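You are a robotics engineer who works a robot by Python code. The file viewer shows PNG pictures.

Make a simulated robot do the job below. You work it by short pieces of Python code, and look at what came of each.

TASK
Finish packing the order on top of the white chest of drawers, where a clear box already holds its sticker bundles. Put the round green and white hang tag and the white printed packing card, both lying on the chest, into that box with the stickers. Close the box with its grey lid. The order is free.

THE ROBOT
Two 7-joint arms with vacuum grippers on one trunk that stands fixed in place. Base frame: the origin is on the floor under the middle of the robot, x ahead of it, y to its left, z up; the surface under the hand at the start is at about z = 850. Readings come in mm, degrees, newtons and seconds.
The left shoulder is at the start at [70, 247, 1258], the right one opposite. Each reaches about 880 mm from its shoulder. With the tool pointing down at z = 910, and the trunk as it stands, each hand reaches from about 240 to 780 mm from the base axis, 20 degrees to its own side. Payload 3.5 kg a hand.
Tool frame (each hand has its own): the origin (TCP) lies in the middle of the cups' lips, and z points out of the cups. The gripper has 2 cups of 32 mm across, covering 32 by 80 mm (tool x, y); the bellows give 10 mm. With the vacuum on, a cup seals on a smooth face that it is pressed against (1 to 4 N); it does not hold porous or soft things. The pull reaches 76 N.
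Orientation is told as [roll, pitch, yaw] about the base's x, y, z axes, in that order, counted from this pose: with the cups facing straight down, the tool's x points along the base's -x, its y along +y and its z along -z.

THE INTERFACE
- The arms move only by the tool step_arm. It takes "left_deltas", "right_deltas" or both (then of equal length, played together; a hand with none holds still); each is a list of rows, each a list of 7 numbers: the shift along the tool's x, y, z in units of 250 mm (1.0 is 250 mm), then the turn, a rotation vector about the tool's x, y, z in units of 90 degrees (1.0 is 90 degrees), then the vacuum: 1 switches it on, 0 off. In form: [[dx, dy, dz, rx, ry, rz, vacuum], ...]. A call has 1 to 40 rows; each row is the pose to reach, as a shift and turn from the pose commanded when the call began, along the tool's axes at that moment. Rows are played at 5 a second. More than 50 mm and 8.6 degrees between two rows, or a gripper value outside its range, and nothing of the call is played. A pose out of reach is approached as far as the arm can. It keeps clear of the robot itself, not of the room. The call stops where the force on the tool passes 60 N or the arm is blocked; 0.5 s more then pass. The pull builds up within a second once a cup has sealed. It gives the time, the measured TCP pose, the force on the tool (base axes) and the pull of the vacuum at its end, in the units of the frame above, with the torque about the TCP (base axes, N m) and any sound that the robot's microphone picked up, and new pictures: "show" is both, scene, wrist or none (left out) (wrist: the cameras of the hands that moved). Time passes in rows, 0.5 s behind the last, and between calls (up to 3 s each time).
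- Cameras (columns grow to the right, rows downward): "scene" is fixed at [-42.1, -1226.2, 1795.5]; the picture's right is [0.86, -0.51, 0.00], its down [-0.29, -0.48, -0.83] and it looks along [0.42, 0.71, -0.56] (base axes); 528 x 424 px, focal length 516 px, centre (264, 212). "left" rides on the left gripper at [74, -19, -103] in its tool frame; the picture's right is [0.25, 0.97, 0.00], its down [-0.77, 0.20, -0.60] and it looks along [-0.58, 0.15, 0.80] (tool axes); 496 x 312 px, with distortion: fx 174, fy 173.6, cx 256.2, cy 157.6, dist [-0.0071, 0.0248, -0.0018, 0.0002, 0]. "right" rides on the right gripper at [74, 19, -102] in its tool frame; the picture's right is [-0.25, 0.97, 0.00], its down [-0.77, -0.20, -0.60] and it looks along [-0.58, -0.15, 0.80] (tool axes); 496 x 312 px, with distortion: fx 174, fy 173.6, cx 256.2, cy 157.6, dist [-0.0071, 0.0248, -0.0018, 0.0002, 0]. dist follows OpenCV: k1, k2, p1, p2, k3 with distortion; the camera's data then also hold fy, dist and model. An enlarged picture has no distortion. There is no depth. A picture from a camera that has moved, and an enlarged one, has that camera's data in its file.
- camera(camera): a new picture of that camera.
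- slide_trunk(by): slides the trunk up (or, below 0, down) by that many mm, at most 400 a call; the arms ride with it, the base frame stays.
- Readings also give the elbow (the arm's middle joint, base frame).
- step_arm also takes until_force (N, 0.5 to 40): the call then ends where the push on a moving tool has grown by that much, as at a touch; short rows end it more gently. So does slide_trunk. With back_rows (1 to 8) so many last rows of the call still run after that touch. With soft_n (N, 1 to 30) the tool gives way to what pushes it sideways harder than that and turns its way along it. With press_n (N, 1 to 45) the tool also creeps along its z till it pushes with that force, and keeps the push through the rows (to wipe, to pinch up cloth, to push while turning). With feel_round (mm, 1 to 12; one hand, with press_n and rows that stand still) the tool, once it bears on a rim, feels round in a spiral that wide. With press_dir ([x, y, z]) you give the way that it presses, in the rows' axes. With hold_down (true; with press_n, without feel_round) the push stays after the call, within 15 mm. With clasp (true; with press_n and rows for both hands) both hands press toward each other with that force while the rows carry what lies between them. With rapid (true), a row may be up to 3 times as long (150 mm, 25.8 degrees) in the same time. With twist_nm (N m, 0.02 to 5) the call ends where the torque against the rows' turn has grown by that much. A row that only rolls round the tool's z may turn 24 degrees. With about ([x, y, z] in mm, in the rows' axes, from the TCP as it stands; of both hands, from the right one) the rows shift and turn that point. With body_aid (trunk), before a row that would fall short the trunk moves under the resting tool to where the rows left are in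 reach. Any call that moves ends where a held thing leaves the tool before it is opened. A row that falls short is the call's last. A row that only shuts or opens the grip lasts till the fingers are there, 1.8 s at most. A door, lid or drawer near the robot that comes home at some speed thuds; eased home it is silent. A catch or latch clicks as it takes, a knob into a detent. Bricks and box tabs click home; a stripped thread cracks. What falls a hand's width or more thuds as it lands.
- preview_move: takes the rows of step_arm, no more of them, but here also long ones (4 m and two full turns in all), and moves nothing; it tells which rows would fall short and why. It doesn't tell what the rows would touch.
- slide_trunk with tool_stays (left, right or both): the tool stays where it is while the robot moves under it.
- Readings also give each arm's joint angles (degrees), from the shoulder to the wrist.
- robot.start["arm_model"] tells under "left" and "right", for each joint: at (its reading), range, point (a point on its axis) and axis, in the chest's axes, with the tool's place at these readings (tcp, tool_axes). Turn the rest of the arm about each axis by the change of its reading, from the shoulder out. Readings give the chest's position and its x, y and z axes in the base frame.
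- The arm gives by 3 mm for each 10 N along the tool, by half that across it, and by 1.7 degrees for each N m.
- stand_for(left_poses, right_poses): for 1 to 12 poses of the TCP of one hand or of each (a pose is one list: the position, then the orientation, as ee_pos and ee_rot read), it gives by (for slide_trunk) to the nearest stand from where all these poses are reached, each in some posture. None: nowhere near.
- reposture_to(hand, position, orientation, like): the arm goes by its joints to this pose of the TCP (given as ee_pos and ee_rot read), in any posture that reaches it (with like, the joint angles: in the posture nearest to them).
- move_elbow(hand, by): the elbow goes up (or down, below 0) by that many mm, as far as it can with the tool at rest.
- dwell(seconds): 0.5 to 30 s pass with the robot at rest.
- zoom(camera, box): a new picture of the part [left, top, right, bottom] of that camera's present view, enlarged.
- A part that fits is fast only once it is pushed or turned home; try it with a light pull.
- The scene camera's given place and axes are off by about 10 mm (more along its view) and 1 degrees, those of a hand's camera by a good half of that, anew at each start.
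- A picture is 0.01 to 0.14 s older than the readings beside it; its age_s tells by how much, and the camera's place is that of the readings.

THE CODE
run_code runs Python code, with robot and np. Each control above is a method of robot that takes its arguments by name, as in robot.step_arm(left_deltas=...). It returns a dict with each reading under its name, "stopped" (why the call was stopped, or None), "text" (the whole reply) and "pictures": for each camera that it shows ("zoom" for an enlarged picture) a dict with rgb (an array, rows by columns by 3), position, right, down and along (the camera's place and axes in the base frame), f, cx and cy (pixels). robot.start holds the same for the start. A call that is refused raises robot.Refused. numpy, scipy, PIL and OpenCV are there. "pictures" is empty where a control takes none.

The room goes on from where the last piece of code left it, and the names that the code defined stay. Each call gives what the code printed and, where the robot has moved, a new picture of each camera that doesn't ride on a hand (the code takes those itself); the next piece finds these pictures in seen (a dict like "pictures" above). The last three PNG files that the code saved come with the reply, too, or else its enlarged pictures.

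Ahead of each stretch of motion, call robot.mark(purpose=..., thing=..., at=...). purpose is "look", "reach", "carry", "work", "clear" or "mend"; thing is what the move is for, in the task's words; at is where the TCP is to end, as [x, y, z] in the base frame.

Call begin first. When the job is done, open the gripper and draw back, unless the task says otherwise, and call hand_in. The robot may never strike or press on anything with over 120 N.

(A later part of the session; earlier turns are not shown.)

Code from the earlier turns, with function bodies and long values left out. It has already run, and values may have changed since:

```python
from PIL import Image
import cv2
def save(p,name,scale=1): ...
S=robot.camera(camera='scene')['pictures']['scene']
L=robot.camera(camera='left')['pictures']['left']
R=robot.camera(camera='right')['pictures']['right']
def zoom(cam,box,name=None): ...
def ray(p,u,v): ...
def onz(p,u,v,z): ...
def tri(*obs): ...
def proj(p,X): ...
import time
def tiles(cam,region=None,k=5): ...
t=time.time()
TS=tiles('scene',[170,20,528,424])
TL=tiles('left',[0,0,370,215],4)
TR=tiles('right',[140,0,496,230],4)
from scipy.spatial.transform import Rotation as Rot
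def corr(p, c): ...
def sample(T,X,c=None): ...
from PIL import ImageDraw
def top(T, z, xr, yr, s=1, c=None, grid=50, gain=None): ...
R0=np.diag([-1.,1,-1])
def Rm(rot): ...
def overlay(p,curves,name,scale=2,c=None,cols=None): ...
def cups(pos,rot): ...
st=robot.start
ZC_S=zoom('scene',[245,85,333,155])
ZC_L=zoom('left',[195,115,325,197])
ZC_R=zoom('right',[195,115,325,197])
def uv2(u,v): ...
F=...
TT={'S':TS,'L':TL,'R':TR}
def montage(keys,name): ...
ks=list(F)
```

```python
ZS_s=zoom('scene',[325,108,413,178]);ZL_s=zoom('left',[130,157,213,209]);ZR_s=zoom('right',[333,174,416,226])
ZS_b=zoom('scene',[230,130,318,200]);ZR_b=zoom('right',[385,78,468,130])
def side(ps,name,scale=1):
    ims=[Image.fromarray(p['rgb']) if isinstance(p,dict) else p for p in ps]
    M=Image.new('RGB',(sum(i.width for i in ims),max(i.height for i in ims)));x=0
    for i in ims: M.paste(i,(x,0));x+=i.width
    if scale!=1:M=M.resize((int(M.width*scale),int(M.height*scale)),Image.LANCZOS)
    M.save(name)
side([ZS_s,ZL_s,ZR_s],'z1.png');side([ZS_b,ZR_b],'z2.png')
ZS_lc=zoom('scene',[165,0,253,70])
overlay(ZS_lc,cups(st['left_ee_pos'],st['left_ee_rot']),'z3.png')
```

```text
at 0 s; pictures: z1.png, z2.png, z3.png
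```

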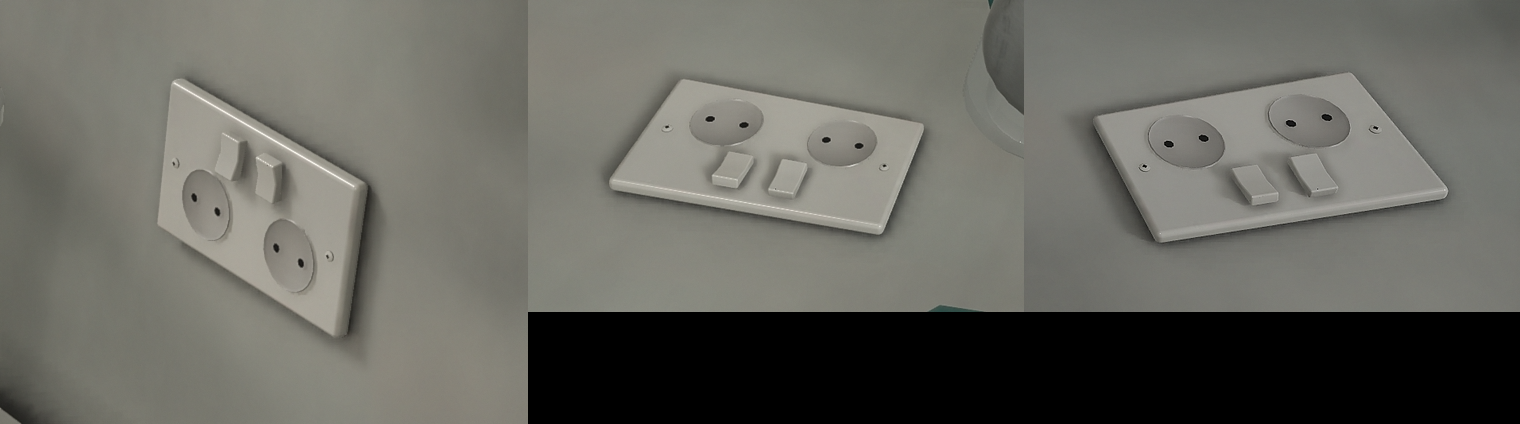

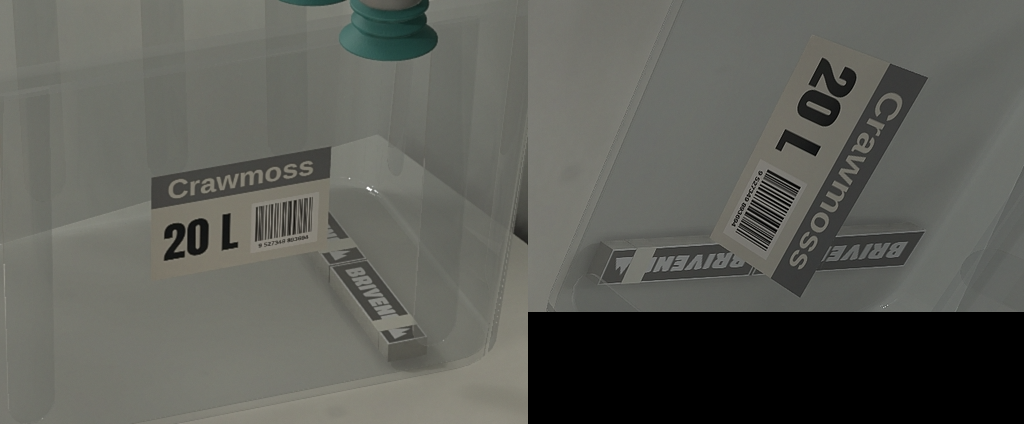

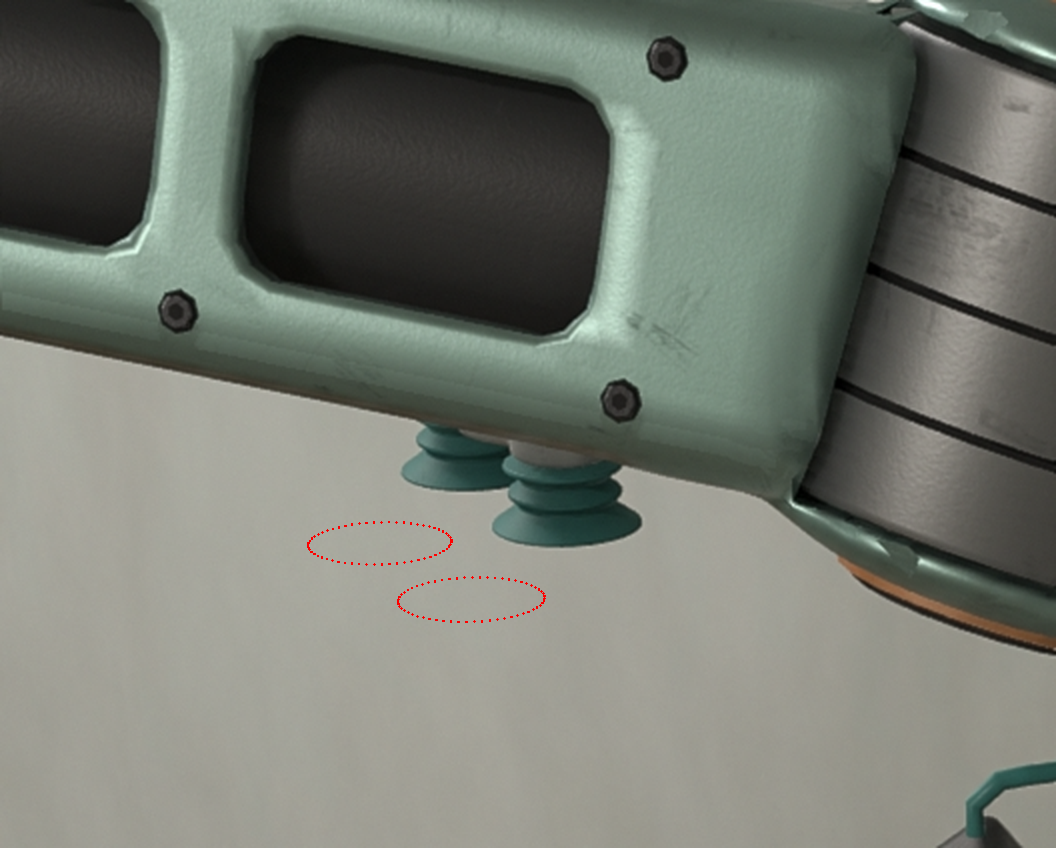

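```python
from scipy.optimize import least_squares
CAM={'S':S,'L':L,'R':R}
adj={'nl':{'S':(-3,0),'L':(-3,2)},'fl':{'S':(-6,-2),'R':(-7,-7)},'fr':{'S':(0,-1),'L':(0,-4)},'nr':{'S':(0,17),'R':(4,2)},
'eye':{'S':(0,-3),'L':(-4,-4),'R':(-2,-2)},'tag':{'S':(25,-75),'R':(27,-75)},
'card':{'S':(22,114),'L':(21,113),'R':(23,110)},'sm2':{'S':(-2,-2),'L':(-1,-2),'R':(-2,-1)},
'r1f':{'S':(0,-1),'L':(2,-7),'R':(-5,-2)},'r1n':{'S':(-1,2),'L':(0,-5),'R':(-2,6)},'r5n':{'S':(1,2),'L':(0,-4),'R':(-2,-4)},'r5f':{'S':(4,-6),'L':(5,-2)}}
OBS=[] # name,cam,dir(nominal),sigma(rad)
for k in F:
    for c in F[k]:
        u,v=np.array(F[k][c])+np.array(adj[k][c])/6
        d=uv2(u,v)-CAM[c]['position'];n=np.linalg.norm(d)
        OBS.append((k,c,d/n,(0.3 if k in('eye','tag','card','sm2') else 0.7)/n))
def addz(k,c,p,u,v,s=0.0006): OBS.append((k,c,ray(p,u,v)[1],s))
for k,a,b,c in[('h1',(194,198),(859,146),(1327,117.5)),('h2',(217.5,212),(826,140),(1291,123.5)),('h3',(276.5,247.5),(744,125),(1203.5,138.5)),('h4',(301,263),(710,119),(1168.5,144))]:
    addz(k,'S',ZS_s,*a,0.0003);addz(k,'L',ZL_s,b[0]-528,b[1]);addz(k,'R',ZR_s,c[0]-1024,c[1])
for k,a,b in[('lb1',(151.5,177.5),(928,77)),('lb2',(331,147),(801,297)),('lb3',(152.5,208.5),(890,63))]:
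    addz(k,'S',ZS_b,*a,0.0004);addz(k,'R',ZR_b,b[0]-528,b[1],0.001)
names=sorted({o[0] for o in OBS})
def tealedge(p,boxes):
    a=p['rgb'].astype(float);t=cv2.GaussianBlur((a[...,1]-a[...,0])/(a[...,1]+a[...,0]+1),(0,0),0.7)
    t4=cv2.resize(t,None,fx=4,fy=4,interpolation=cv2.INTER_CUBIC)
    cs,_=cv2.findContours((t4>0.13).astype(np.uint8),cv2.RETR_LIST,cv2.CHAIN_APPROX_NONE)
    P=(np.concatenate([c[:,0] for c in cs if len(c)>200])+0.5)/4-0.5
    return [P[f(P*2)][::25] for f in boxes]
eL=tealedge(ZC_L,[lambda P:(P[:,0]<440)&(P[:,1]<228),lambda P:(P[:,0]>590)&(P[:,1]<285)|(P[:,0]>870)&(P[:,1]<330)])
eR=tealedge(ZC_R,[lambda P:(P[:,0]<390)&(P[:,1]<290)|(P[:,0]<110)&(P[:,1]<350),lambda P:(P[:,0]>520)&(P[:,1]<235)])
print([len(e) for e in eL+eR])
poses={'L':(np.array(st['left_ee_pos']),Rm(st['left_ee_rot'])),'R':(np.array(st['right_ee_pos']),Rm(st['right_ee_rot']))}
cupray={'L':[np.array([ray(ZC_L,*q)[1] for q in e]) for e in eL],'R':[np.array([ray(ZC_R,*q)[1] for q in e]) for e in eR]}
cupS=[('R',-1,ray(ZC_S,597/2-.25,617/2-.25)[1]),('R',1,ray(ZC_S,444/2-.25,510/2-.25)[1]),('L',-1,ray(ZS_lc,567/2-.25,524/2-.25)[1]),('L',1,ray(ZS_lc,474/2-.25,469/2-.25)[1])]
def tri2(rs):
    A=np.zeros((3,3));b=np.zeros(3)
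    for o,d in rs:
        M=np.eye(3)-np.outer(d,d);A+=M;b+=M@o
    return np.linalg.solve(A,b)
X0=np.array([tri2([(CAM[c]['position'],d) for k,c,d,s in OBS if k==n]) for n in names])
def unpack(x): return {c:x[6*i:6*i+6]*np.array([1,1,1,.001,.001,.001]) for i,c in enumerate('SLR')},x[18:22],x[22:].reshape(-1,3)
def res(x):
    C,(zt,zl,cr,cs),X=unpack(x);r=[]
    RR={c:Rot.from_rotvec(C[c][3:]).as_matrix() for c in C};O={c:CAM[c]['position']+C[c][:3] for c in C}
    for k,c,d,s in OBS:
        v=X[names.index(k)]-O[c];r+=list(np.cross(v/np.linalg.norm(v),RR[c]@d)/s)
    for k in('nl','fl','fr','nr'):r.append((X[names.index(k)][2]-zt+0.7)/0.7)
    for k in('eye','tag','card'):r.append((X[names.index(k)][2]-zt-0.7)/0.5)
    r.append((X[names.index('sm2')][2]-zt)/0.2)
    for k in('r1f','r1n','r5f','r5n'):r.append((X[names.index(k)][2]-zl)/0.4)
    r.append((X[names.index('h1')][2]-X[names.index('h4')][2])/0.2)
    for c in 'LR':
        p,M=poses[c]
        for s,D in zip((-1,1),cupray[c]):
            o=M.T@(O[c]-p);D=D@RR[c].T@M;Q=o+D*(-o[2]/D[:,2:3])
            r+=list((np.hypot(Q[:,0],Q[:,1]-s*cs)-cr)/0.6)
    for c,s,d in cupS:
        p,M=poses[c];v=p+M@np.array([0,s*cs,0])-O['S'];r+=list(np.cross(v,RR['S']@d)/0.8)
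    r+=list(C['S'][:3]/10)+list(C['S'][3:]/0.015)
    for c in'LR':r+=list(C[c][:3]/4)+list(C[c][3:]/0.008)
    r+=[(cr-16)/0.3,(cs-24)/0.3]
    return np.array(r)
sol=least_squares(res,np.concatenate([np.zeros(18),[850,870,16,24],X0.ravel()]))
C,ex,X=unpack(sol.x)
print(sol.cost,len(sol.fun),ex)
sd=np.sqrt(np.diag(np.linalg.inv(sol.jac.T@sol.jac)))
for i,c in enumerate(C):print(c,C[c][:3],np.degrees(C[c][3:]).round(2).tolist(),sd[6*i:6*i+6])
for i,n in enumerate(names):print(n,X[i],sd[22+3*i:25+3*i])
print(np.abs(sol.fun).max())
```

```text
[36, 28, 30, 35]
9.689748167434152 318 [850.1 870.2  16.3  23.9]
S [-9.  -0.4 -2.7] [-0.2, 0.64, 0.41] [2.5 1.8 2.3 1.2 2.  1.5]
L [-0.4 -1.7  4.8] [-0.51, 0.09, -0.03] [0.5 0.2 0.6 1.1 2.1 1.4]
R [-2.3 -0.9  6.2] [0.69, 0.09, -0.16] [0.5 0.3 0.7 1.5 2.1 1.5]
card [ 466.8 -205.   850.7] [1.2 0.6 1.3]
eye [ 583.1 -650.4  850.7] [1.3 1.2 1.4]
fl [933.2 248.1 849.4] [2.6 2.2 1.5]
fr [ 933.9 -748.3  849.4] [2.1 1.7 1.5]
h1 [ 938.7 -106.9 1049.9] [1.5 0.8 1.2]
h2 [ 938.7 -126.1 1050. ] [1.5 0.8 1.3]
h3 [ 938.8 -173.  1050.1] [1.5 0.8 1.3]
h4 [ 938.8 -192.1 1050. ] [1.5 0.8 1.2]
lb1 [ 634.3    9.9 1014.9] [2.2 3.2 2.7]
lb2 [ 733.8   -7.  1012.9] [2.6 3.2 2.7]
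lb3 [634.2  10.  996.5] [2.1 3.1 2.7]
nl [456.4 248.4 849.4] [1.4 1.2 1.5]
nr [ 456.9 -748.6  849.2] [1.4 1.4 1.4]
r1f [ 852.9 -187.1  870.2] [1.7 0.9 1.4]
r1n [ 645.1 -186.7  870.2] [1.3 0.8 1.4]
r5f [ 853.4 -444.6  870.2] [1.7 1.2 1.4]
r5n [ 645.2 -444.5  870.2] [1.3 0.9 1.4]
sm2 [ 586.4 -326.3  850. ] [1.3 0.7 1.3]
tag [ 559.1 -660.1  850.9] [1.3 1.2 1.3]
1.5471309801357798
at 0 s; pictures: none, as the robot has not moved
```

```python
for T,c,n in((TS,'S','z1'),(TL,'L','z2'),(TR,'R','z3')): top(T,850,(430,970),(-730,-60),1.8,c=C[c],gain=0.2).save(n+'.png')
```

```text
at 0 s; pictures: z1.png, z2.png, z3.png
```

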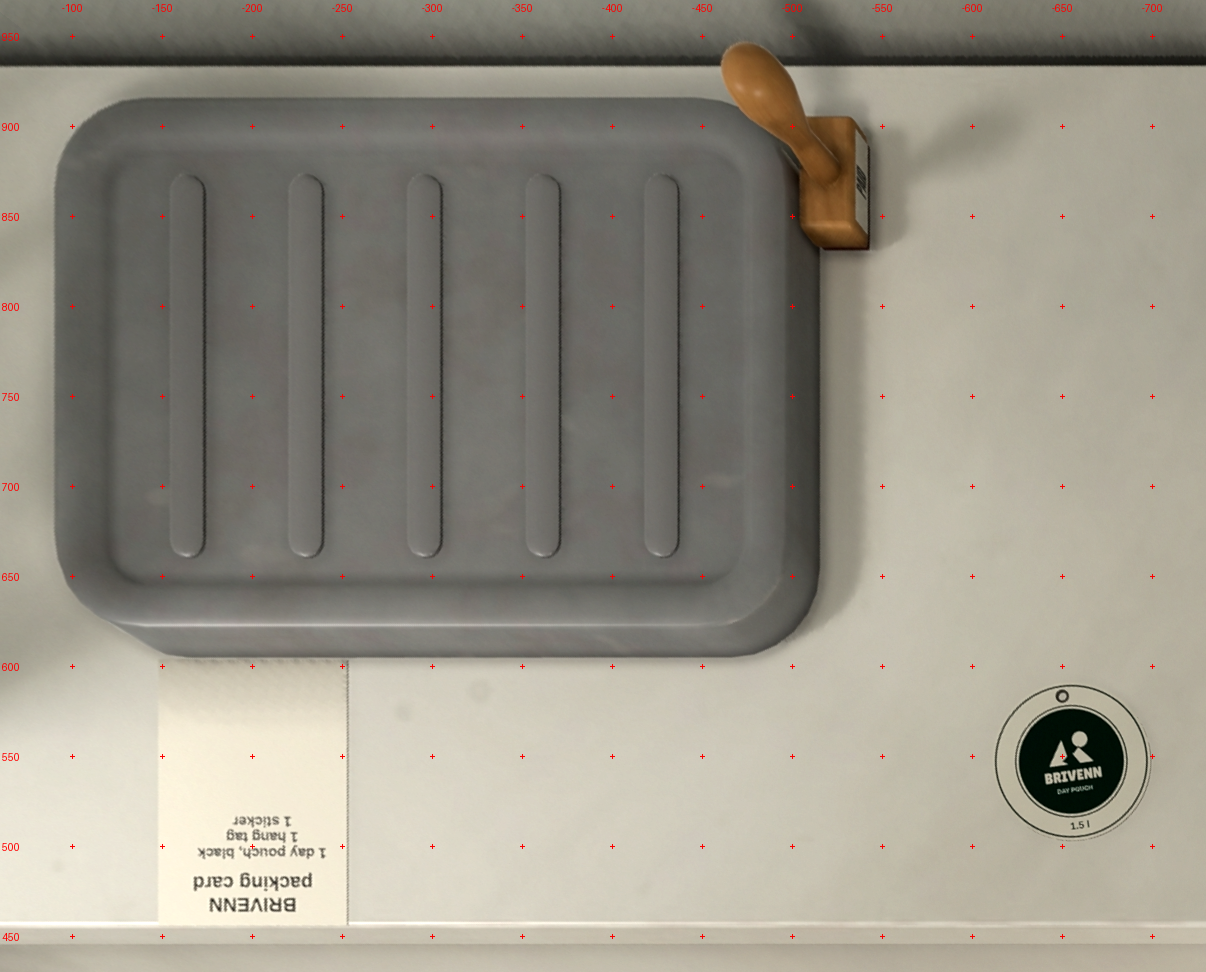

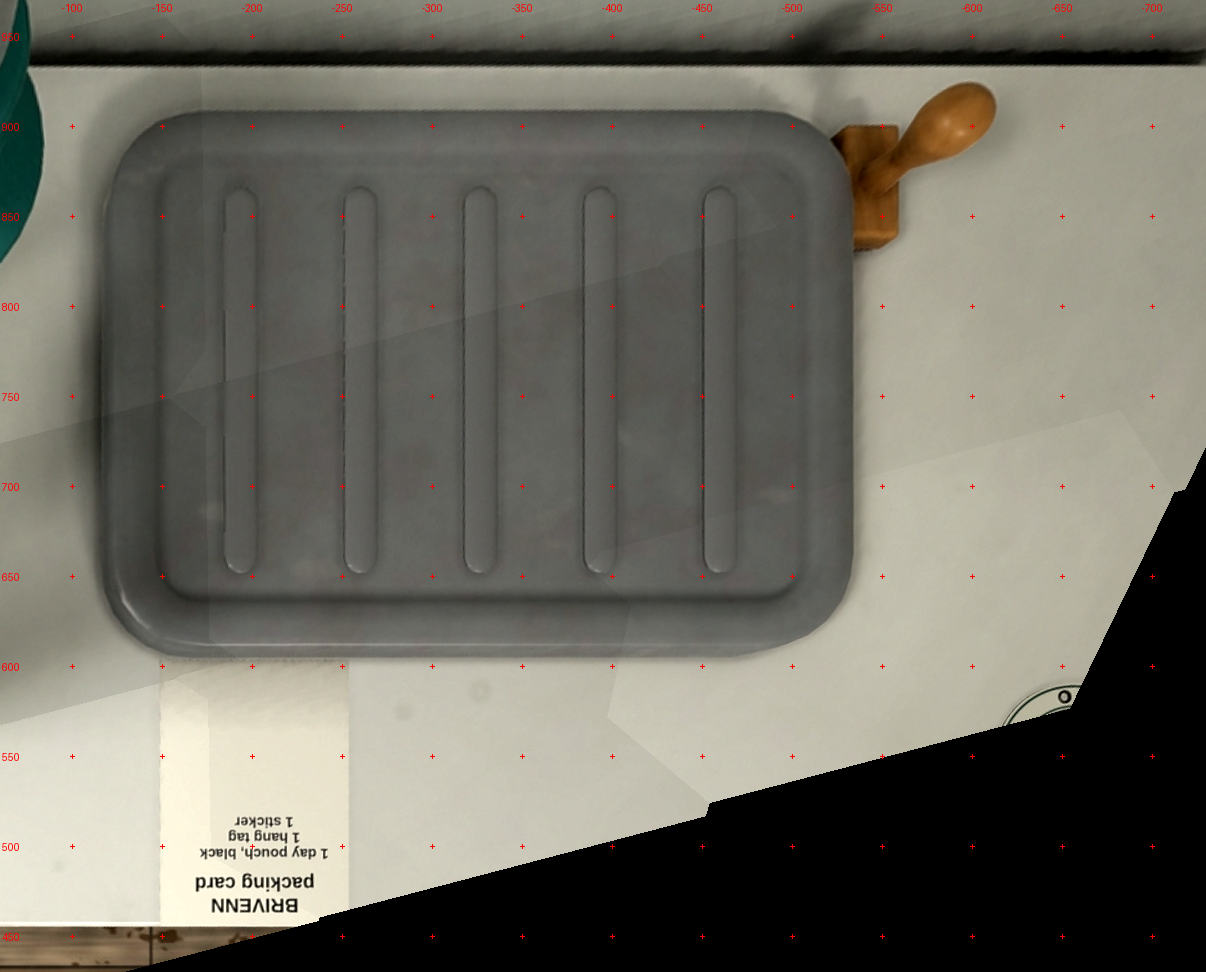

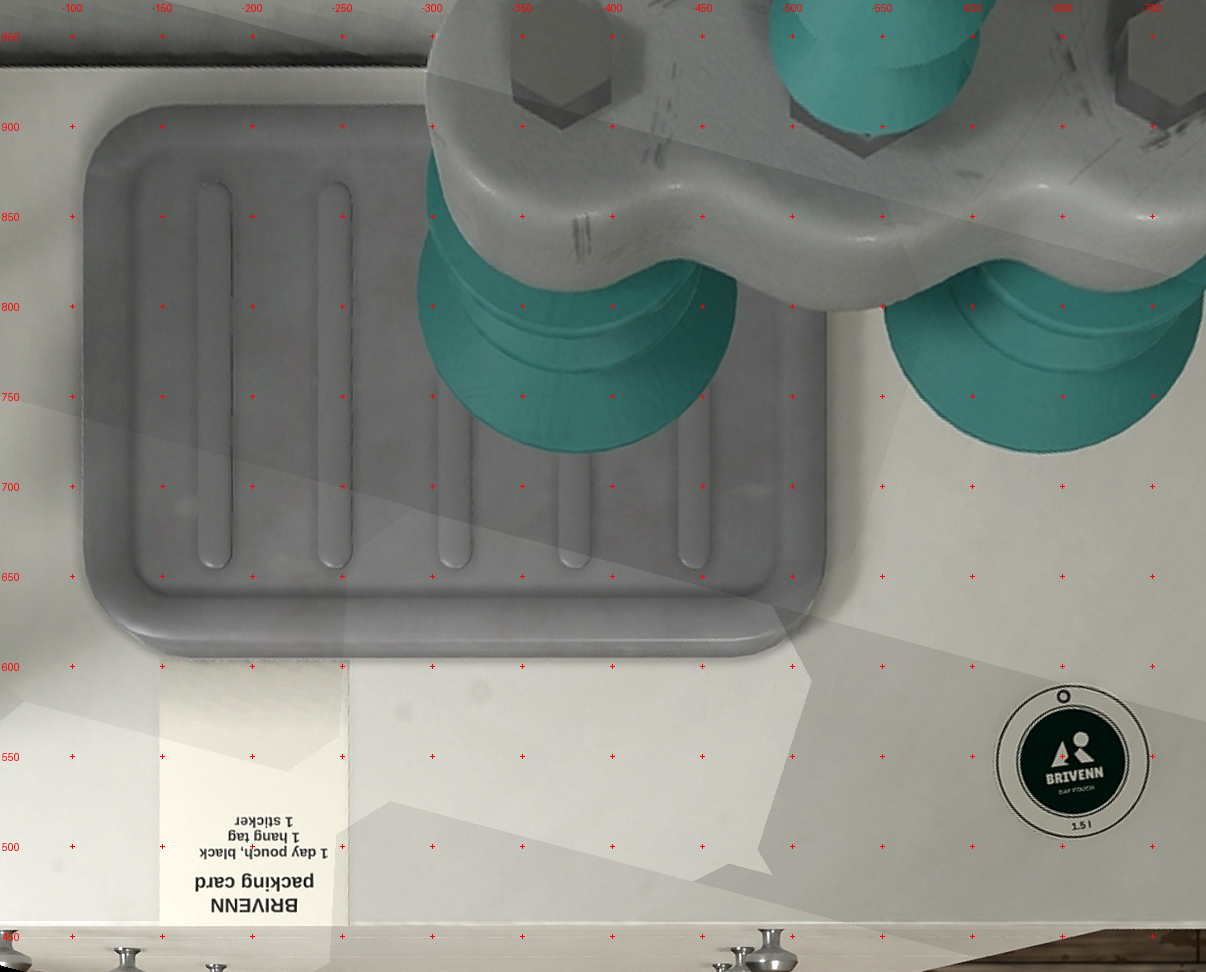

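```python
def virt(T,c,target,fov_mm,W=1200,H=900,up=None,gain=0.5):
    p=corr(T[0],c);o=p['position'];a=np.array(target)-o;D=np.linalg.norm(a);a=a/D
    r=p['right']-a*(p['right']@a) if up is None else np.cross(a,up);r/=np.linalg.norm(r);d=np.cross(a,r)
    f=W*D/fov_mm
    u,v=np.meshgrid(np.arange(W)-W/2,np.arange(H)-H/2)
    X=o+D*(a+u[...,None]/f*r+v[...,None]/f*d)
    im=sample(T,X,c)
    if gain:
        lo,hi=np.percentile(im[im.sum(-1)>0],[gain,100-gain]);im=np.clip((im-lo)/(hi-lo)*255,0,255).astype(np.uint8)
    return dict(rgb=im,position=o,right=r,down=d,along=a,f=f,cx=W/2,cy=H/2)
VS=virt(TS,C['S'],(700,110,990),520,gain=4);VL=virt(TL,C['L'],(660,120,1080),600,1200,1000,gain=4);VR=virt(TR,C['R'],(700,80,1010),640,1200,1100,gain=4)
save(VS,'z1.png');save(VL,'z2.png');save(VR,'z3.png')
```

```text
at 0 s; pictures: z1.png, z2.png, z3.png
```

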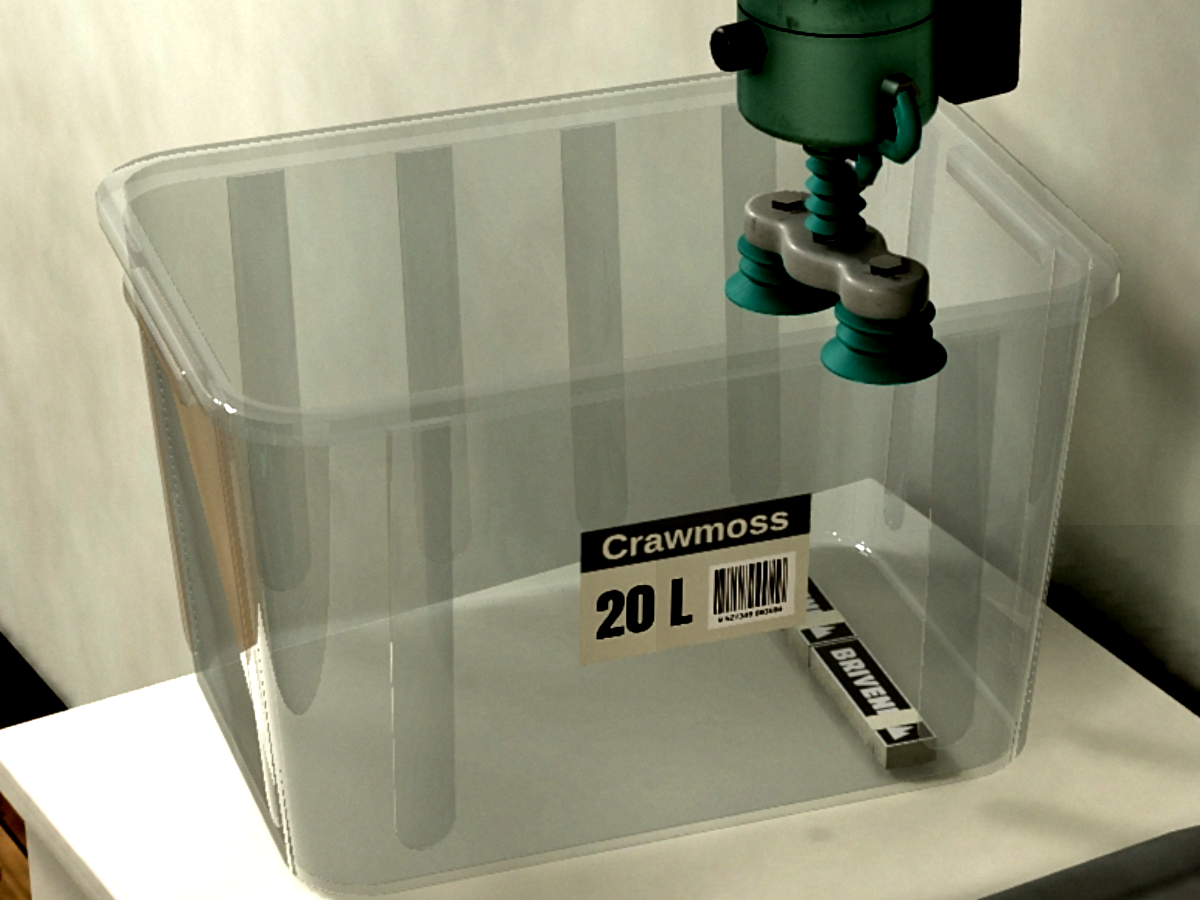

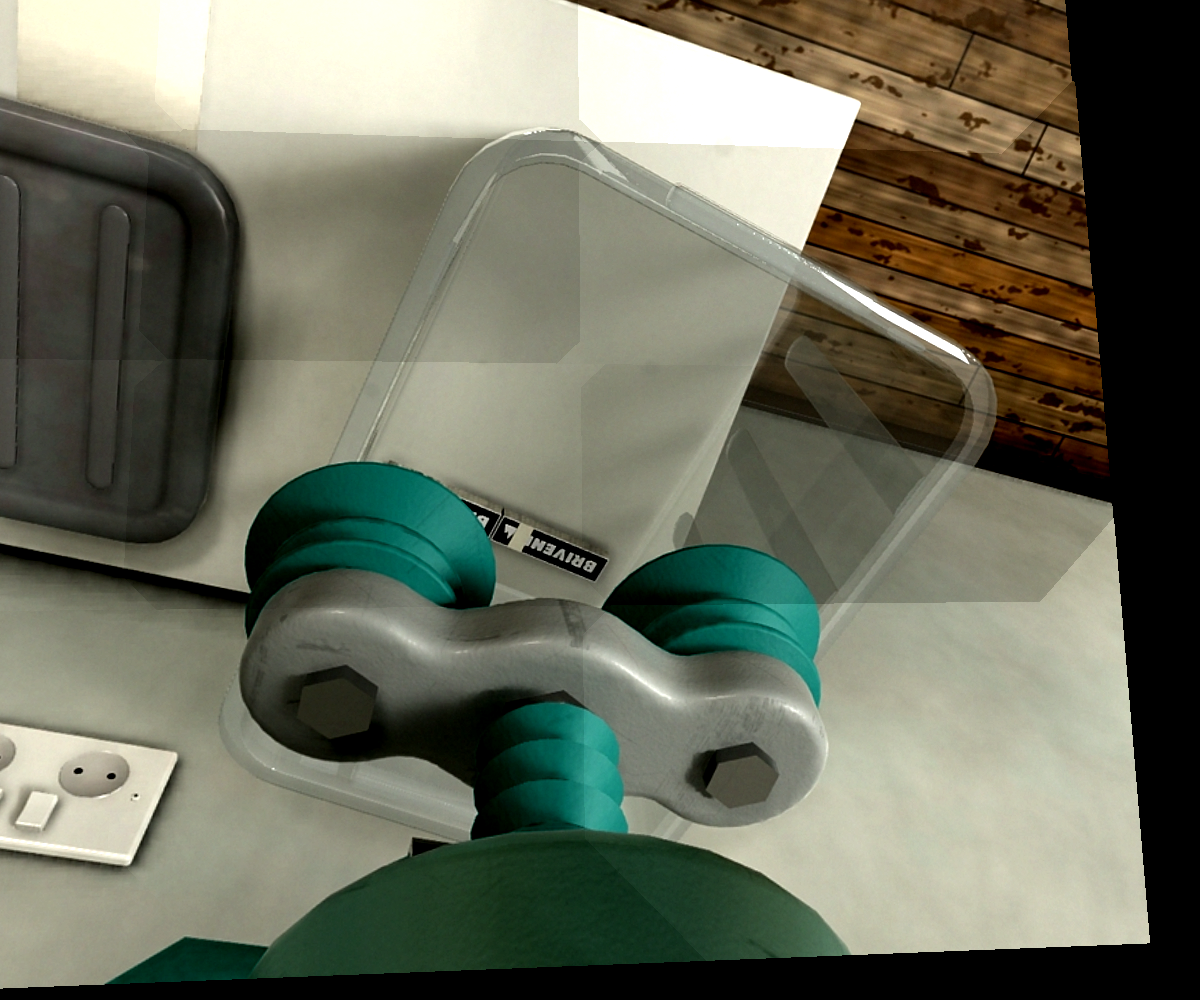

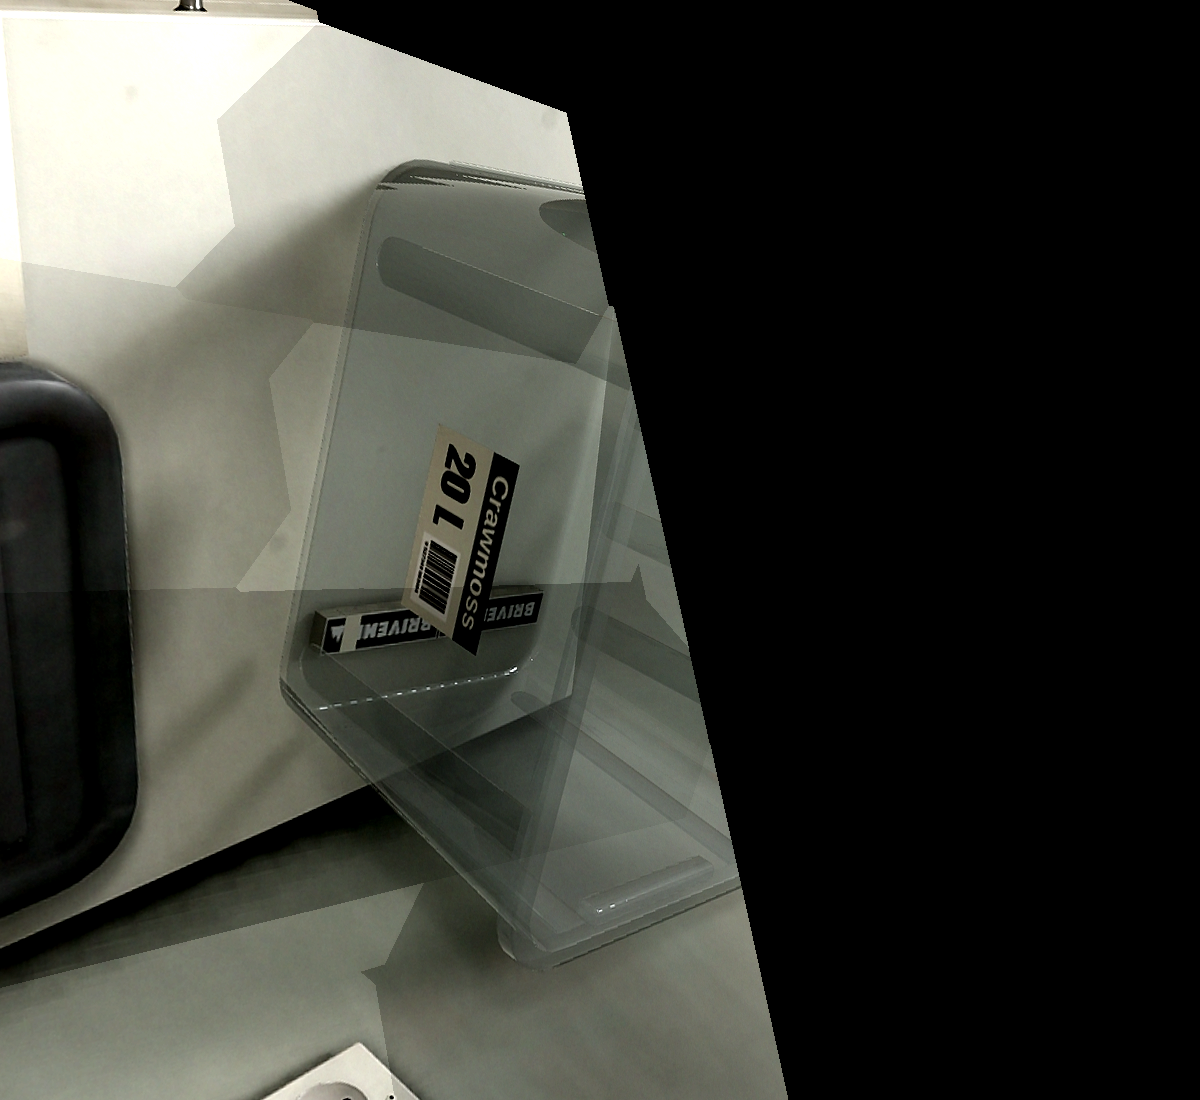

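```python
from scipy.spatial import ConvexHull
def rrect(cx,cy,yaw,a,b,r,z,n=16,ns=0):
    P=[]
    cs=[(1,1),(-1,1),(-1,-1),(1,-1)]
    for i,(sx,sy) in enumerate(cs):
        t=np.linspace(i*np.pi/2,(i+1)*np.pi/2,n)
        P.append(np.stack([sx*(a-r)+r*np.cos(t),sy*(b-r)+r*np.sin(t)],1))
    if ns:
        Q=[]
        for i in range(4):Q+=[P[i],np.linspace(P[i][-1],P[(i+1)%4][0],ns+2)[1:-1]]
        P=Q
    P=np.concatenate(P);c,s=np.cos(np.radians(yaw)),np.sin(np.radians(yaw))
    return np.stack([cx+c*P[:,0]-s*P[:,1],cy+s*P[:,0]+c*P[:,1],np.full(len(P),z)],1)
def hulld(p,X,pts):
    h=ConvexHull(proj(p,X)).equations
    return (np.array(pts)@h[:,:2].T+h[:,2]).max(1)
pS=[(160,151),(400,117),(720,72),(945,100),(1105,243),(1120,275),(96,198),(118,168),(110,245),(1108,307)]
pL=[(450,186),(332,455),(620,153),(950,330),(975,465),(830,648),(680,840),(280,787),(440,832),(219,725),(545,127),(996,410),(490,143),(240,767)]
pR=[(735,888),(560,965),(500,935),(520,965)]
def rs(x):
    cx,cy,yaw,a,b,r,z,h=x
    X=np.concatenate([rrect(cx,cy,yaw,a-1.5,b-1.5,r-1.5,z),rrect(cx,cy,yaw,a,b,r,z-1.5),rrect(cx,cy,yaw,a,b,r,z-h)])
    return np.concatenate([hulld(VS,X,pS),hulld(VL,X,pL),hulld(VR,X,pR)])
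so=least_squares(rs,[700,120,-10,195,140,40,1100,12]);print(so.x.round(2).tolist(),so.fun)
BX=so.x
for T,c,n in((TS,'S','z1'),(TL,'L','z2')):
    im=top(T,BX[6],(460,950),(-80,320),2.2,c=C[c],gain=3,grid=None);d=ImageDraw.Draw(im)
    for P in rrect(*BX[:7],n=5,ns=15):
        u,v=(320-P[1])*2.2,(950-P[0])*2.2;d.ellipse([u-1,v-1,u+1,v+1],fill=(255,0,0))
    im.save(n+'.png')
```

```text
[707.49, 124.53, -10.93, 195.27, 140.54, 45.45, 1090.69, 10.64] [ 1.7  0.8  0.  -2.9 -0.6  0.7 -2.1 -0.3 -1.   0.9 -0.4 -0.2  0.5  4.5
  1.  -0.5 -0.3  0.9 -2.7  0.4 -0.4 -1.  -1.4  2.  -0.3  0.7 -1.1  1.6]
at 0 s; pictures: z1.png, z2.png
```

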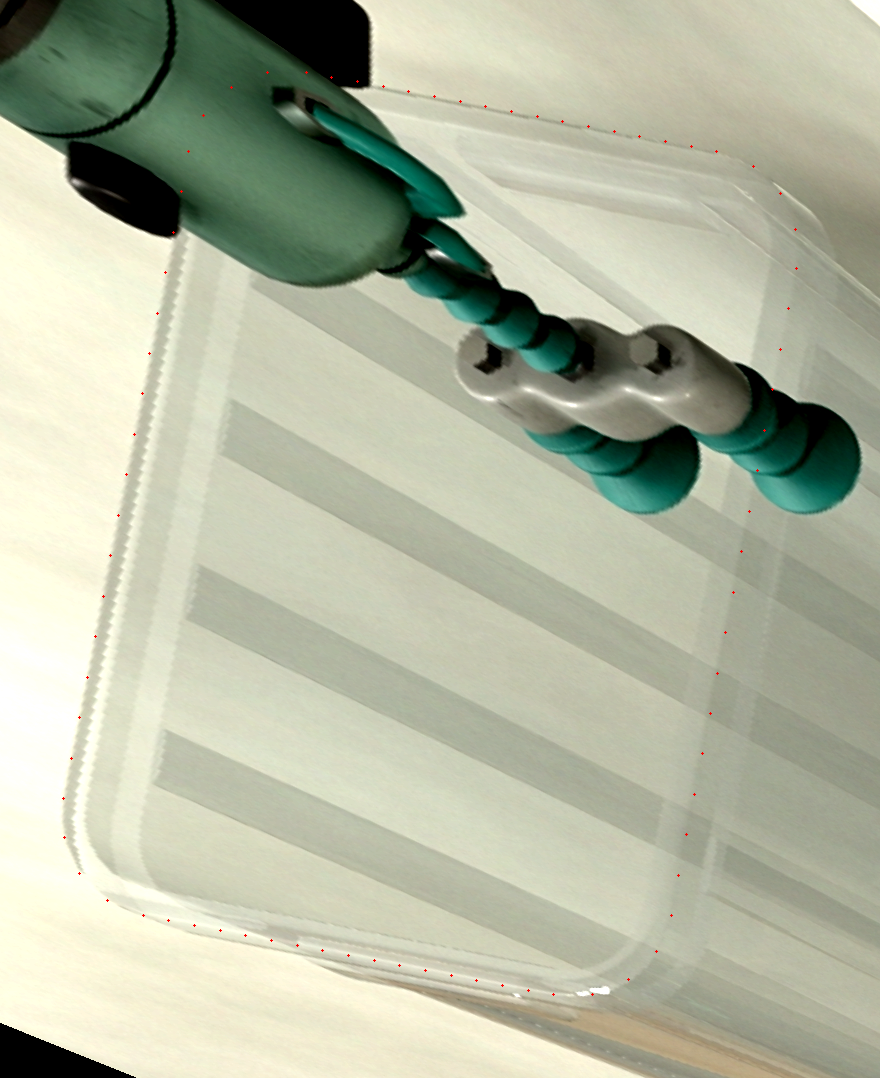

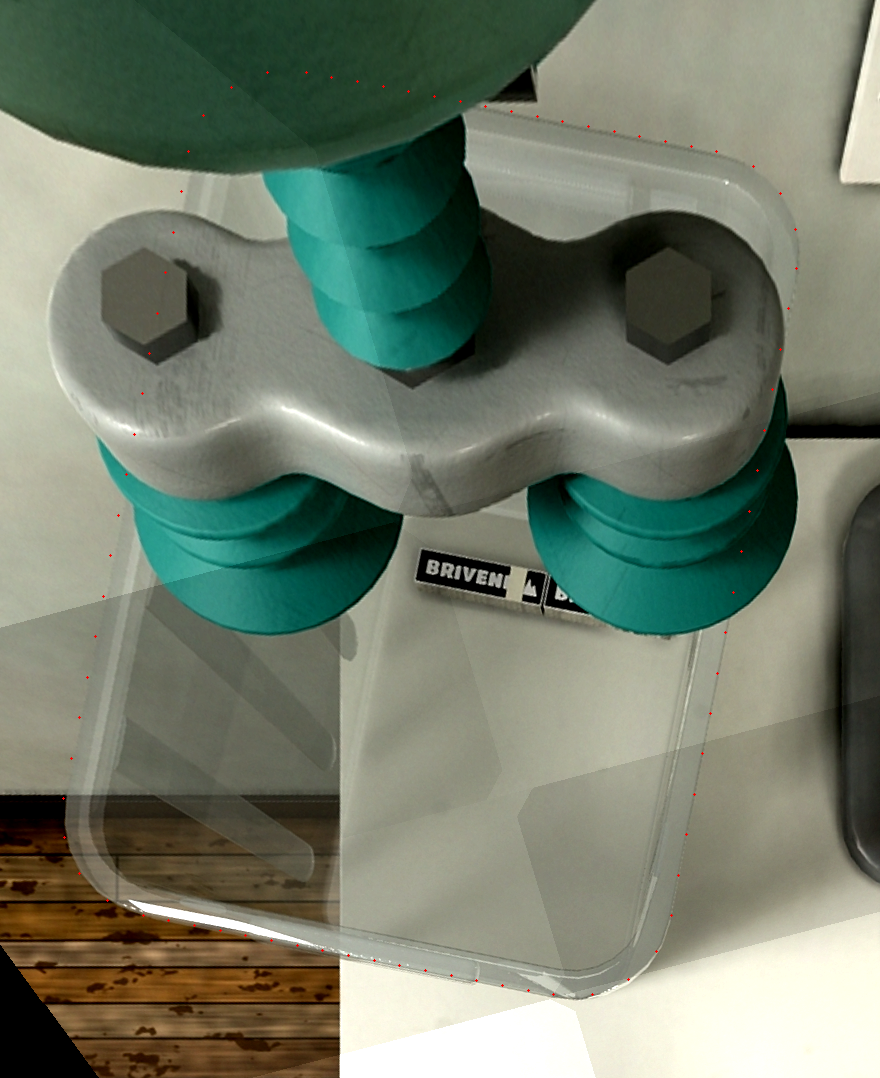

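```python
AM=st['arm_model']
def fk(hand,q,chest=(-0.7,0.6,1258.)):
    m=AM[hand];Rr=np.eye(3);t=np.zeros(3);pts=[];axs=[];Ts=[]
    for i in range(7):
        p=np.array(m['point'][i]);a=np.array(m['axis'][i]);a=a/np.linalg.norm(a)
        pts.append(Rr@p+t+chest);axs.append(Rr@a)
        Q=Rot.from_rotvec(a*np.radians(q[i]-m['at'][i])).as_matrix()
        t=Rr@(p-Q@p)+t;Rr=Rr@Q;Ts.append((Rr,t+chest))
    return np.array(pts),np.array(axs),Rr@np.array(m['tcp'])+t+chest,Rr@np.array(m['tool_axes']).T,Ts
pts,axs,tcp,M,_=fk('right',st['right_joint angles'])
print(pts,tcp)
for h in('left','right'):
    P=np.array(AM[h]['point']);print(np.linalg.norm(np.diff(P,axis=0),axis=1),np.linalg.norm(P[3]-P[1]))
for e in(2,5,10,15,20,30,40):
    p=fk('right',[90,0,0,e,0,0,0])[0];print(e,np.linalg.norm(p[5]-p[1]),np.linalg.norm(p[4]-p[1]))
TA=tiles('scene',[20,0,340,150],4)
VA=virt(TA,C['S'],(400,-410,1490),460,1200,900,gain=None)
cur=[np.linspace(pts[i],pts[i+1],40) for i in(3,4,5)]+[np.linspace(pts[6],tcp,28)]+[pts[i]+np.outer(np.arange(-60,61,10),axs[i]) for i in(4,5)]
overlay(VA,cur,'z1.png',1,cols=[(255,0,0)]*4+[(255,255,0)]*2)
```

```text
[[  69.1 -173.5 1258.1]
 [  69.1 -246.  1258.1]
 [ 101.5 -244.1 1360.3]
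 [ 200.1 -259.4 1591.7]
 [ 395.7 -422.1 1549.3]
 [ 468.4 -426.6 1522.4]
 [ 468.5 -426.7 1467.4]] [ 468.6 -426.7 1332.4]
[ 72.6 107.2 252.  258.   77.7  55. ] 358.58595901122504
[ 72.5 107.2 252.  258.   77.6  55. ] 358.6205933852655
2 691.9796152293995 614.3521742125852
5 693.0534227614597 615.5009755853778
10 693.7885757887385 616.5031166559718
15 693.2045723669604 616.3630152317749
20 691.3025280031167 615.0809593827726
30 683.5613602496504 609.1038803794406
40 670.624198529111 598.6211399434687
at 0 s; pictures: z1.png
```

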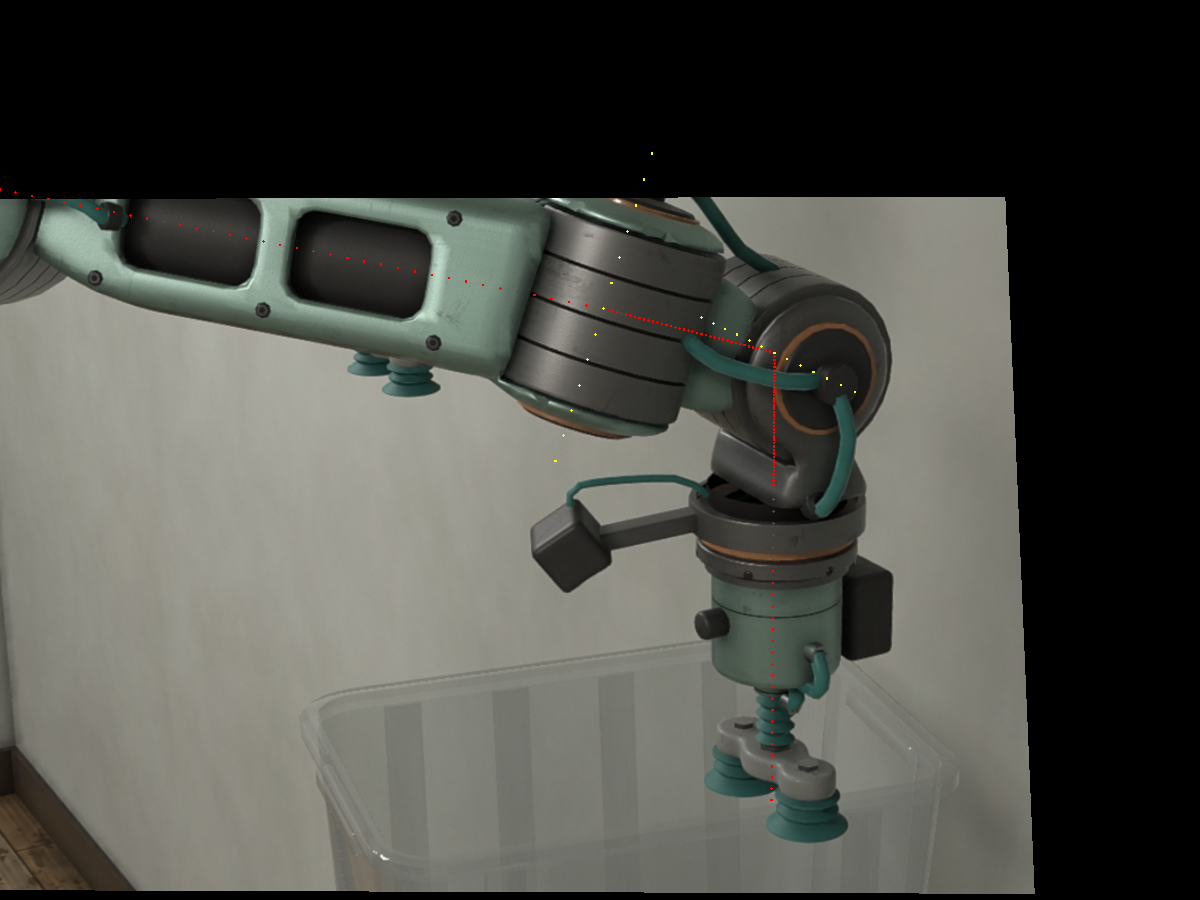

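```python
ims=[]
for T,c in((TS,'S'),(TL,'L'),(TR,'R')):
    im=top(T,853,(480,940),(-60,290),1.5,c=C[c],gain=1);d=ImageDraw.Draw(im)
    for P in rrect(BX[0],BX[1],BX[2],165,112,30,850,n=5,ns=15):
        u,v=(290-P[1])*1.5,(940-P[0])*1.5;d.ellipse([u-1,v-1,u+1,v+1],fill=(0,0,255))
    ims.append(im)
side(ims,'z1.png')
print(tri((VS,889,748),(VR,326,618)),tri((VS,934,737),(VR,323,653)),tri((VL,609,560),(VR,543,592)),tri((VL,597,582),(VR,534,619)))
```

```text
(array([785.9,   9.9, 863.9]), [0.7, 0.7]) (array([809.7,   9.3, 862.5]), [0.3, 0.3]) (array([821.4, 190.9, 864.5]), [0.1, 0.1]) (array([844.9, 188.8, 860.7]), [1.2, 1.2])
at 0 s; pictures: z1.png
```

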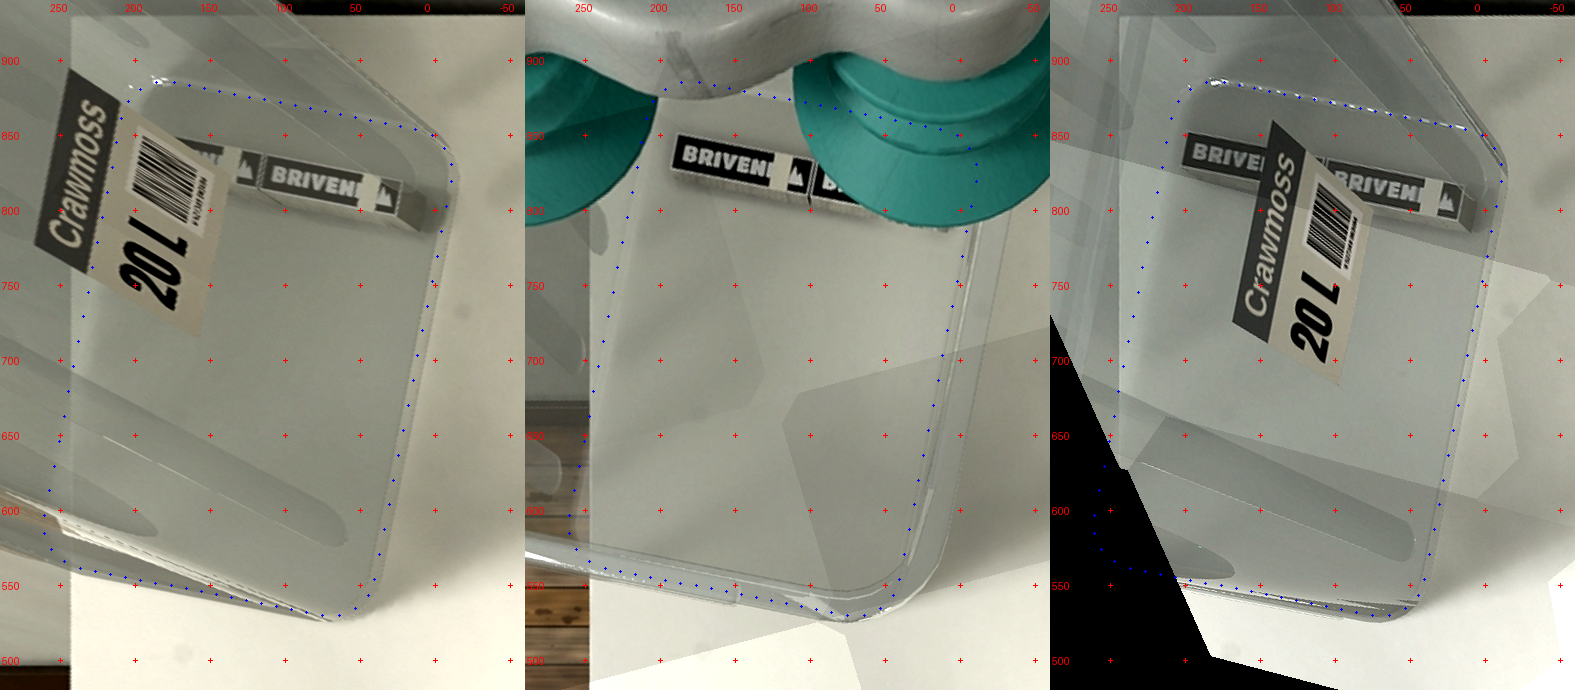

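```python
from scipy.optimize import minimize
def cyl(c,a,r,h0,h1,n=16,m=4):
    a=np.array(a)/np.linalg.norm(a);u=np.cross(a,[0.3,0.5,0.8]);u/=np.linalg.norm(u);v=np.cross(a,u)
    t=np.linspace(0,2*np.pi,n,endpoint=False);ring=np.outer(np.cos(t),u)+np.outer(np.sin(t),v)
    return np.concatenate([c+a*h+r*ring for h in np.linspace(h0,h1,m)]+[c+a*h+r/2*ring[::2] for h in(h0,h1)])
GEO={}
for h in('left','right'):
    m=AM[h];P=np.array(m['point']);A=np.array(m['axis']);T=np.array(m['tcp']);Mx=np.array(m['tool_axes']).T;s=-1 if h=='left' else 1
    f=P[4]-P[3];fa=f/np.linalg.norm(f);u=A[3];v=np.cross(fa,u)
    sec=[(36,24),(24,36),(0,37),(37,0)];sec=list({(a*i,b*j) for a,b in sec for i in(1,-1) for j in(1,-1)})
    fore=np.array([P[3]+f*t+u*a+v*b for t in np.linspace(0,0.9,18) for a,b in sec])
    fore=np.concatenate([fore,cyl(P[4],A[4],37,-45,45,m=6),cyl(P[3],A[3],50,-55,55)])
    j6=np.concatenate([cyl(P[5],A[5],33,-40,40),cyl(P[5],A[5],10,-52,52,6,2)])
    tl=np.concatenate([cyl(np.zeros(3),[0,0,1],35,-150,-100),cyl(np.array([80,21*s,-112]),[0,0,1],20,-20,20),cyl(np.array([-40,0,0]),[0,0,1],20,-100,-55)])
    GEO[h]=[(3,fore),(4,j6),(6,T+tl@Mx.T)]
def armpts(h,q,cz=1258.):
    pts,axs,tcp,M,Ts=fk(h,q,(-0.2,0.3,cz-0.7))
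    return np.concatenate([X@Ts[i][0].T+Ts[i][1] for i,X in GEO[h]]),tcp,M,pts
def boxloc(X):
    c,s=np.cos(np.radians(BX[2])),np.sin(np.radians(BX[2]));D=np.atleast_2d(X)-np.array([BX[0],BX[1],0])
    return np.stack([c*D[:,0]+s*D[:,1],-s*D[:,0]+c*D[:,1],D[:,2]],1)
def boxw(l):
    c,s=np.cos(np.radians(BX[2])),np.sin(np.radians(BX[2]));return np.array([BX[0]+c*l[0]-s*l[1],BX[1]+s*l[0]+c*l[1],l[2]])
def boxdist(X,signed=True):
    l=boxloc(X);r=45
    q=np.abs(l[:,:2])-np.array([195.3-r,140.5-r]);sd=np.linalg.norm(np.maximum(q,0),axis=1)+np.minimum(q.max(1),0)-r
    z=l[:,2];inn=-14-np.clip(1091-z,0,240)*18/240
    a=inn-sd;b=z-1091
    if not signed: a=np.maximum(a,sd)
    return np.hypot(np.maximum(a,0),np.maximum(b,0))+np.minimum(np.maximum(a,b),0)
t=np.linspace(0,2*np.pi,16,endpoint=False);TAGP=np.stack([44*np.cos(t),44*np.sin(t),0*t],1)
def best(h,z,tilt,q0,cz0=1300,czmax=1340):
    rg=np.array(AM[h]['range'])
    def parts(x):
        X,tcp,M,pts=armpts(h,x[:7],x[7]);return X,tcp,M
    def con(x):
        X,tcp,M=parts(x);d=boxdist(X);tg=boxdist(tcp+TAGP@M.T)
        return np.concatenate([d-x[8],tg-10,[np.sin(np.radians(tilt))**2*1000-1000*(M[0,2]**2+M[1,2]**2),-M[2,2],z-tcp[2],tcp[2]-z+1]])
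    b=[(a+5,c-5) for a,c in rg];b[3]=(22,140)
    r=minimize(lambda x:-x[8],list(q0)+[cz0,-50],constraints={'type':'ineq','fun':con},bounds=b+[(1000,czmax),(-200,60)],method='SLSQP',options={'maxiter':150})
    X,tcp,M,pts=armpts(h,r.x[:7],r.x[7])
    return r.success,r.x,tcp,Rot.from_matrix(M@R0).as_euler('xyz',degrees=True),pts[3]
def ik(h,pos,rot,q0,cz=1258.,w=0.02):
    rg=np.array(AM[h]['range']);Mt=Rm(rot)
    def r(q):
        _,_,tcp,M,_=fk(h,q,(-0.2,0.3,cz-0.7));return np.concatenate([tcp-pos,300*Rot.from_matrix(M@Mt.T).as_rotvec(),w*(q-q0)])
    s=least_squares(r,np.clip(q0,rg[:,0]+.1,rg[:,1]-.1),bounds=(rg[:,0],rg[:,1]));return s.x,np.linalg.norm(s.fun[:6])
t0=time.time()
for h in('left','right'):
    for seed in([110,-10,0,50,0,-50,0],[90,0,60,50,40,-50,0],[90,0,-60,50,-40,-50,0]):
        q,e=ik(h,np.array([620,100,900]),[0,0,0],np.array(seed,float),1300)
        print(h,q,round(e,1),'->',best(h,855,1,q))
print(time.time()-t0)
```

```text
left [103.  -13.1   6.6  68.2   4.3 -34.4  11.8] 0.0 -> (True, array([  95. ,  -10.1,    3.2,   52. ,    3.2,  -42.9,   16.3, 1268.8,
         28.6]), array([667.4, 132.8, 855. ]), array([-0. ,  0. ,  8.1]), array([ 422.3,  182.5, 1268.1]))
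left [ 96.   -0.9  37.8  62.8  43.  -26.9 -17.4] 0.0 -> (True, array([  85.7,    0.8,   43. ,   47.9,   48.9,  -25.7,   -5.1, 1303.3,
         27. ]), array([639.8, 136.2, 855. ]), array([-0. ,  0. , 26.2]), array([ 424.4,  231.2, 1253. ]))
left [101.5 -23.  -16.4  66.5 -24.5 -32.2  33.1] 0.0 -> (True, array([  95. ,  -11.6,   -1.3,   52. ,   -3.2,  -42.9,   40. , 1268.8,
         28.6]), array([667. , 130.8, 855. ]), array([ 0. , -0. , 26.3]), array([ 421. ,  175.9, 1268.1]))
right [ 87.7 -23.   41.7  37.7  50.3 -33.  -14.8] 30.5 -> (False, array([ 101.7,  -18. ,   65.7,   46.6,   74.8,  -26.8,  -23.8, 1097.3,
         60. ]), array([586.7,  88.3, 855. ]), array([ 1.6, -1.1,  0.1]), array([ 396.3, -109. , 1151.4]))
right [ 87.7 -23.   41.7  37.6  50.4 -33.  -14.9] 30.5 -> (False, array([ 101.7,  -18. ,   65.7,   46.6,   74.8,  -26.8,  -23.8, 1097.3,
        -45.1]), array([586.7,  88.3, 855. ]), array([ 1.6, -1.1,  0.1]), array([ 396.3, -109. , 1151.2]))
right [ 72.9 -23.  -25.3   2.  -49.8 -61.3  75.5] 35.5 -> (False, array([ 101.1,  -18. ,   67.5,   46.6,   76.2,  -25.1,   -1.7, 1098.4,
        -41.2]), array([582.5,  90.6, 855.5]), array([  1.7,  -0.4, -22.3]), array([ 396.6, -108.6, 1150. ]))
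1.5032227039337158
at 0 s; pictures: none, as the robot has not moved
```

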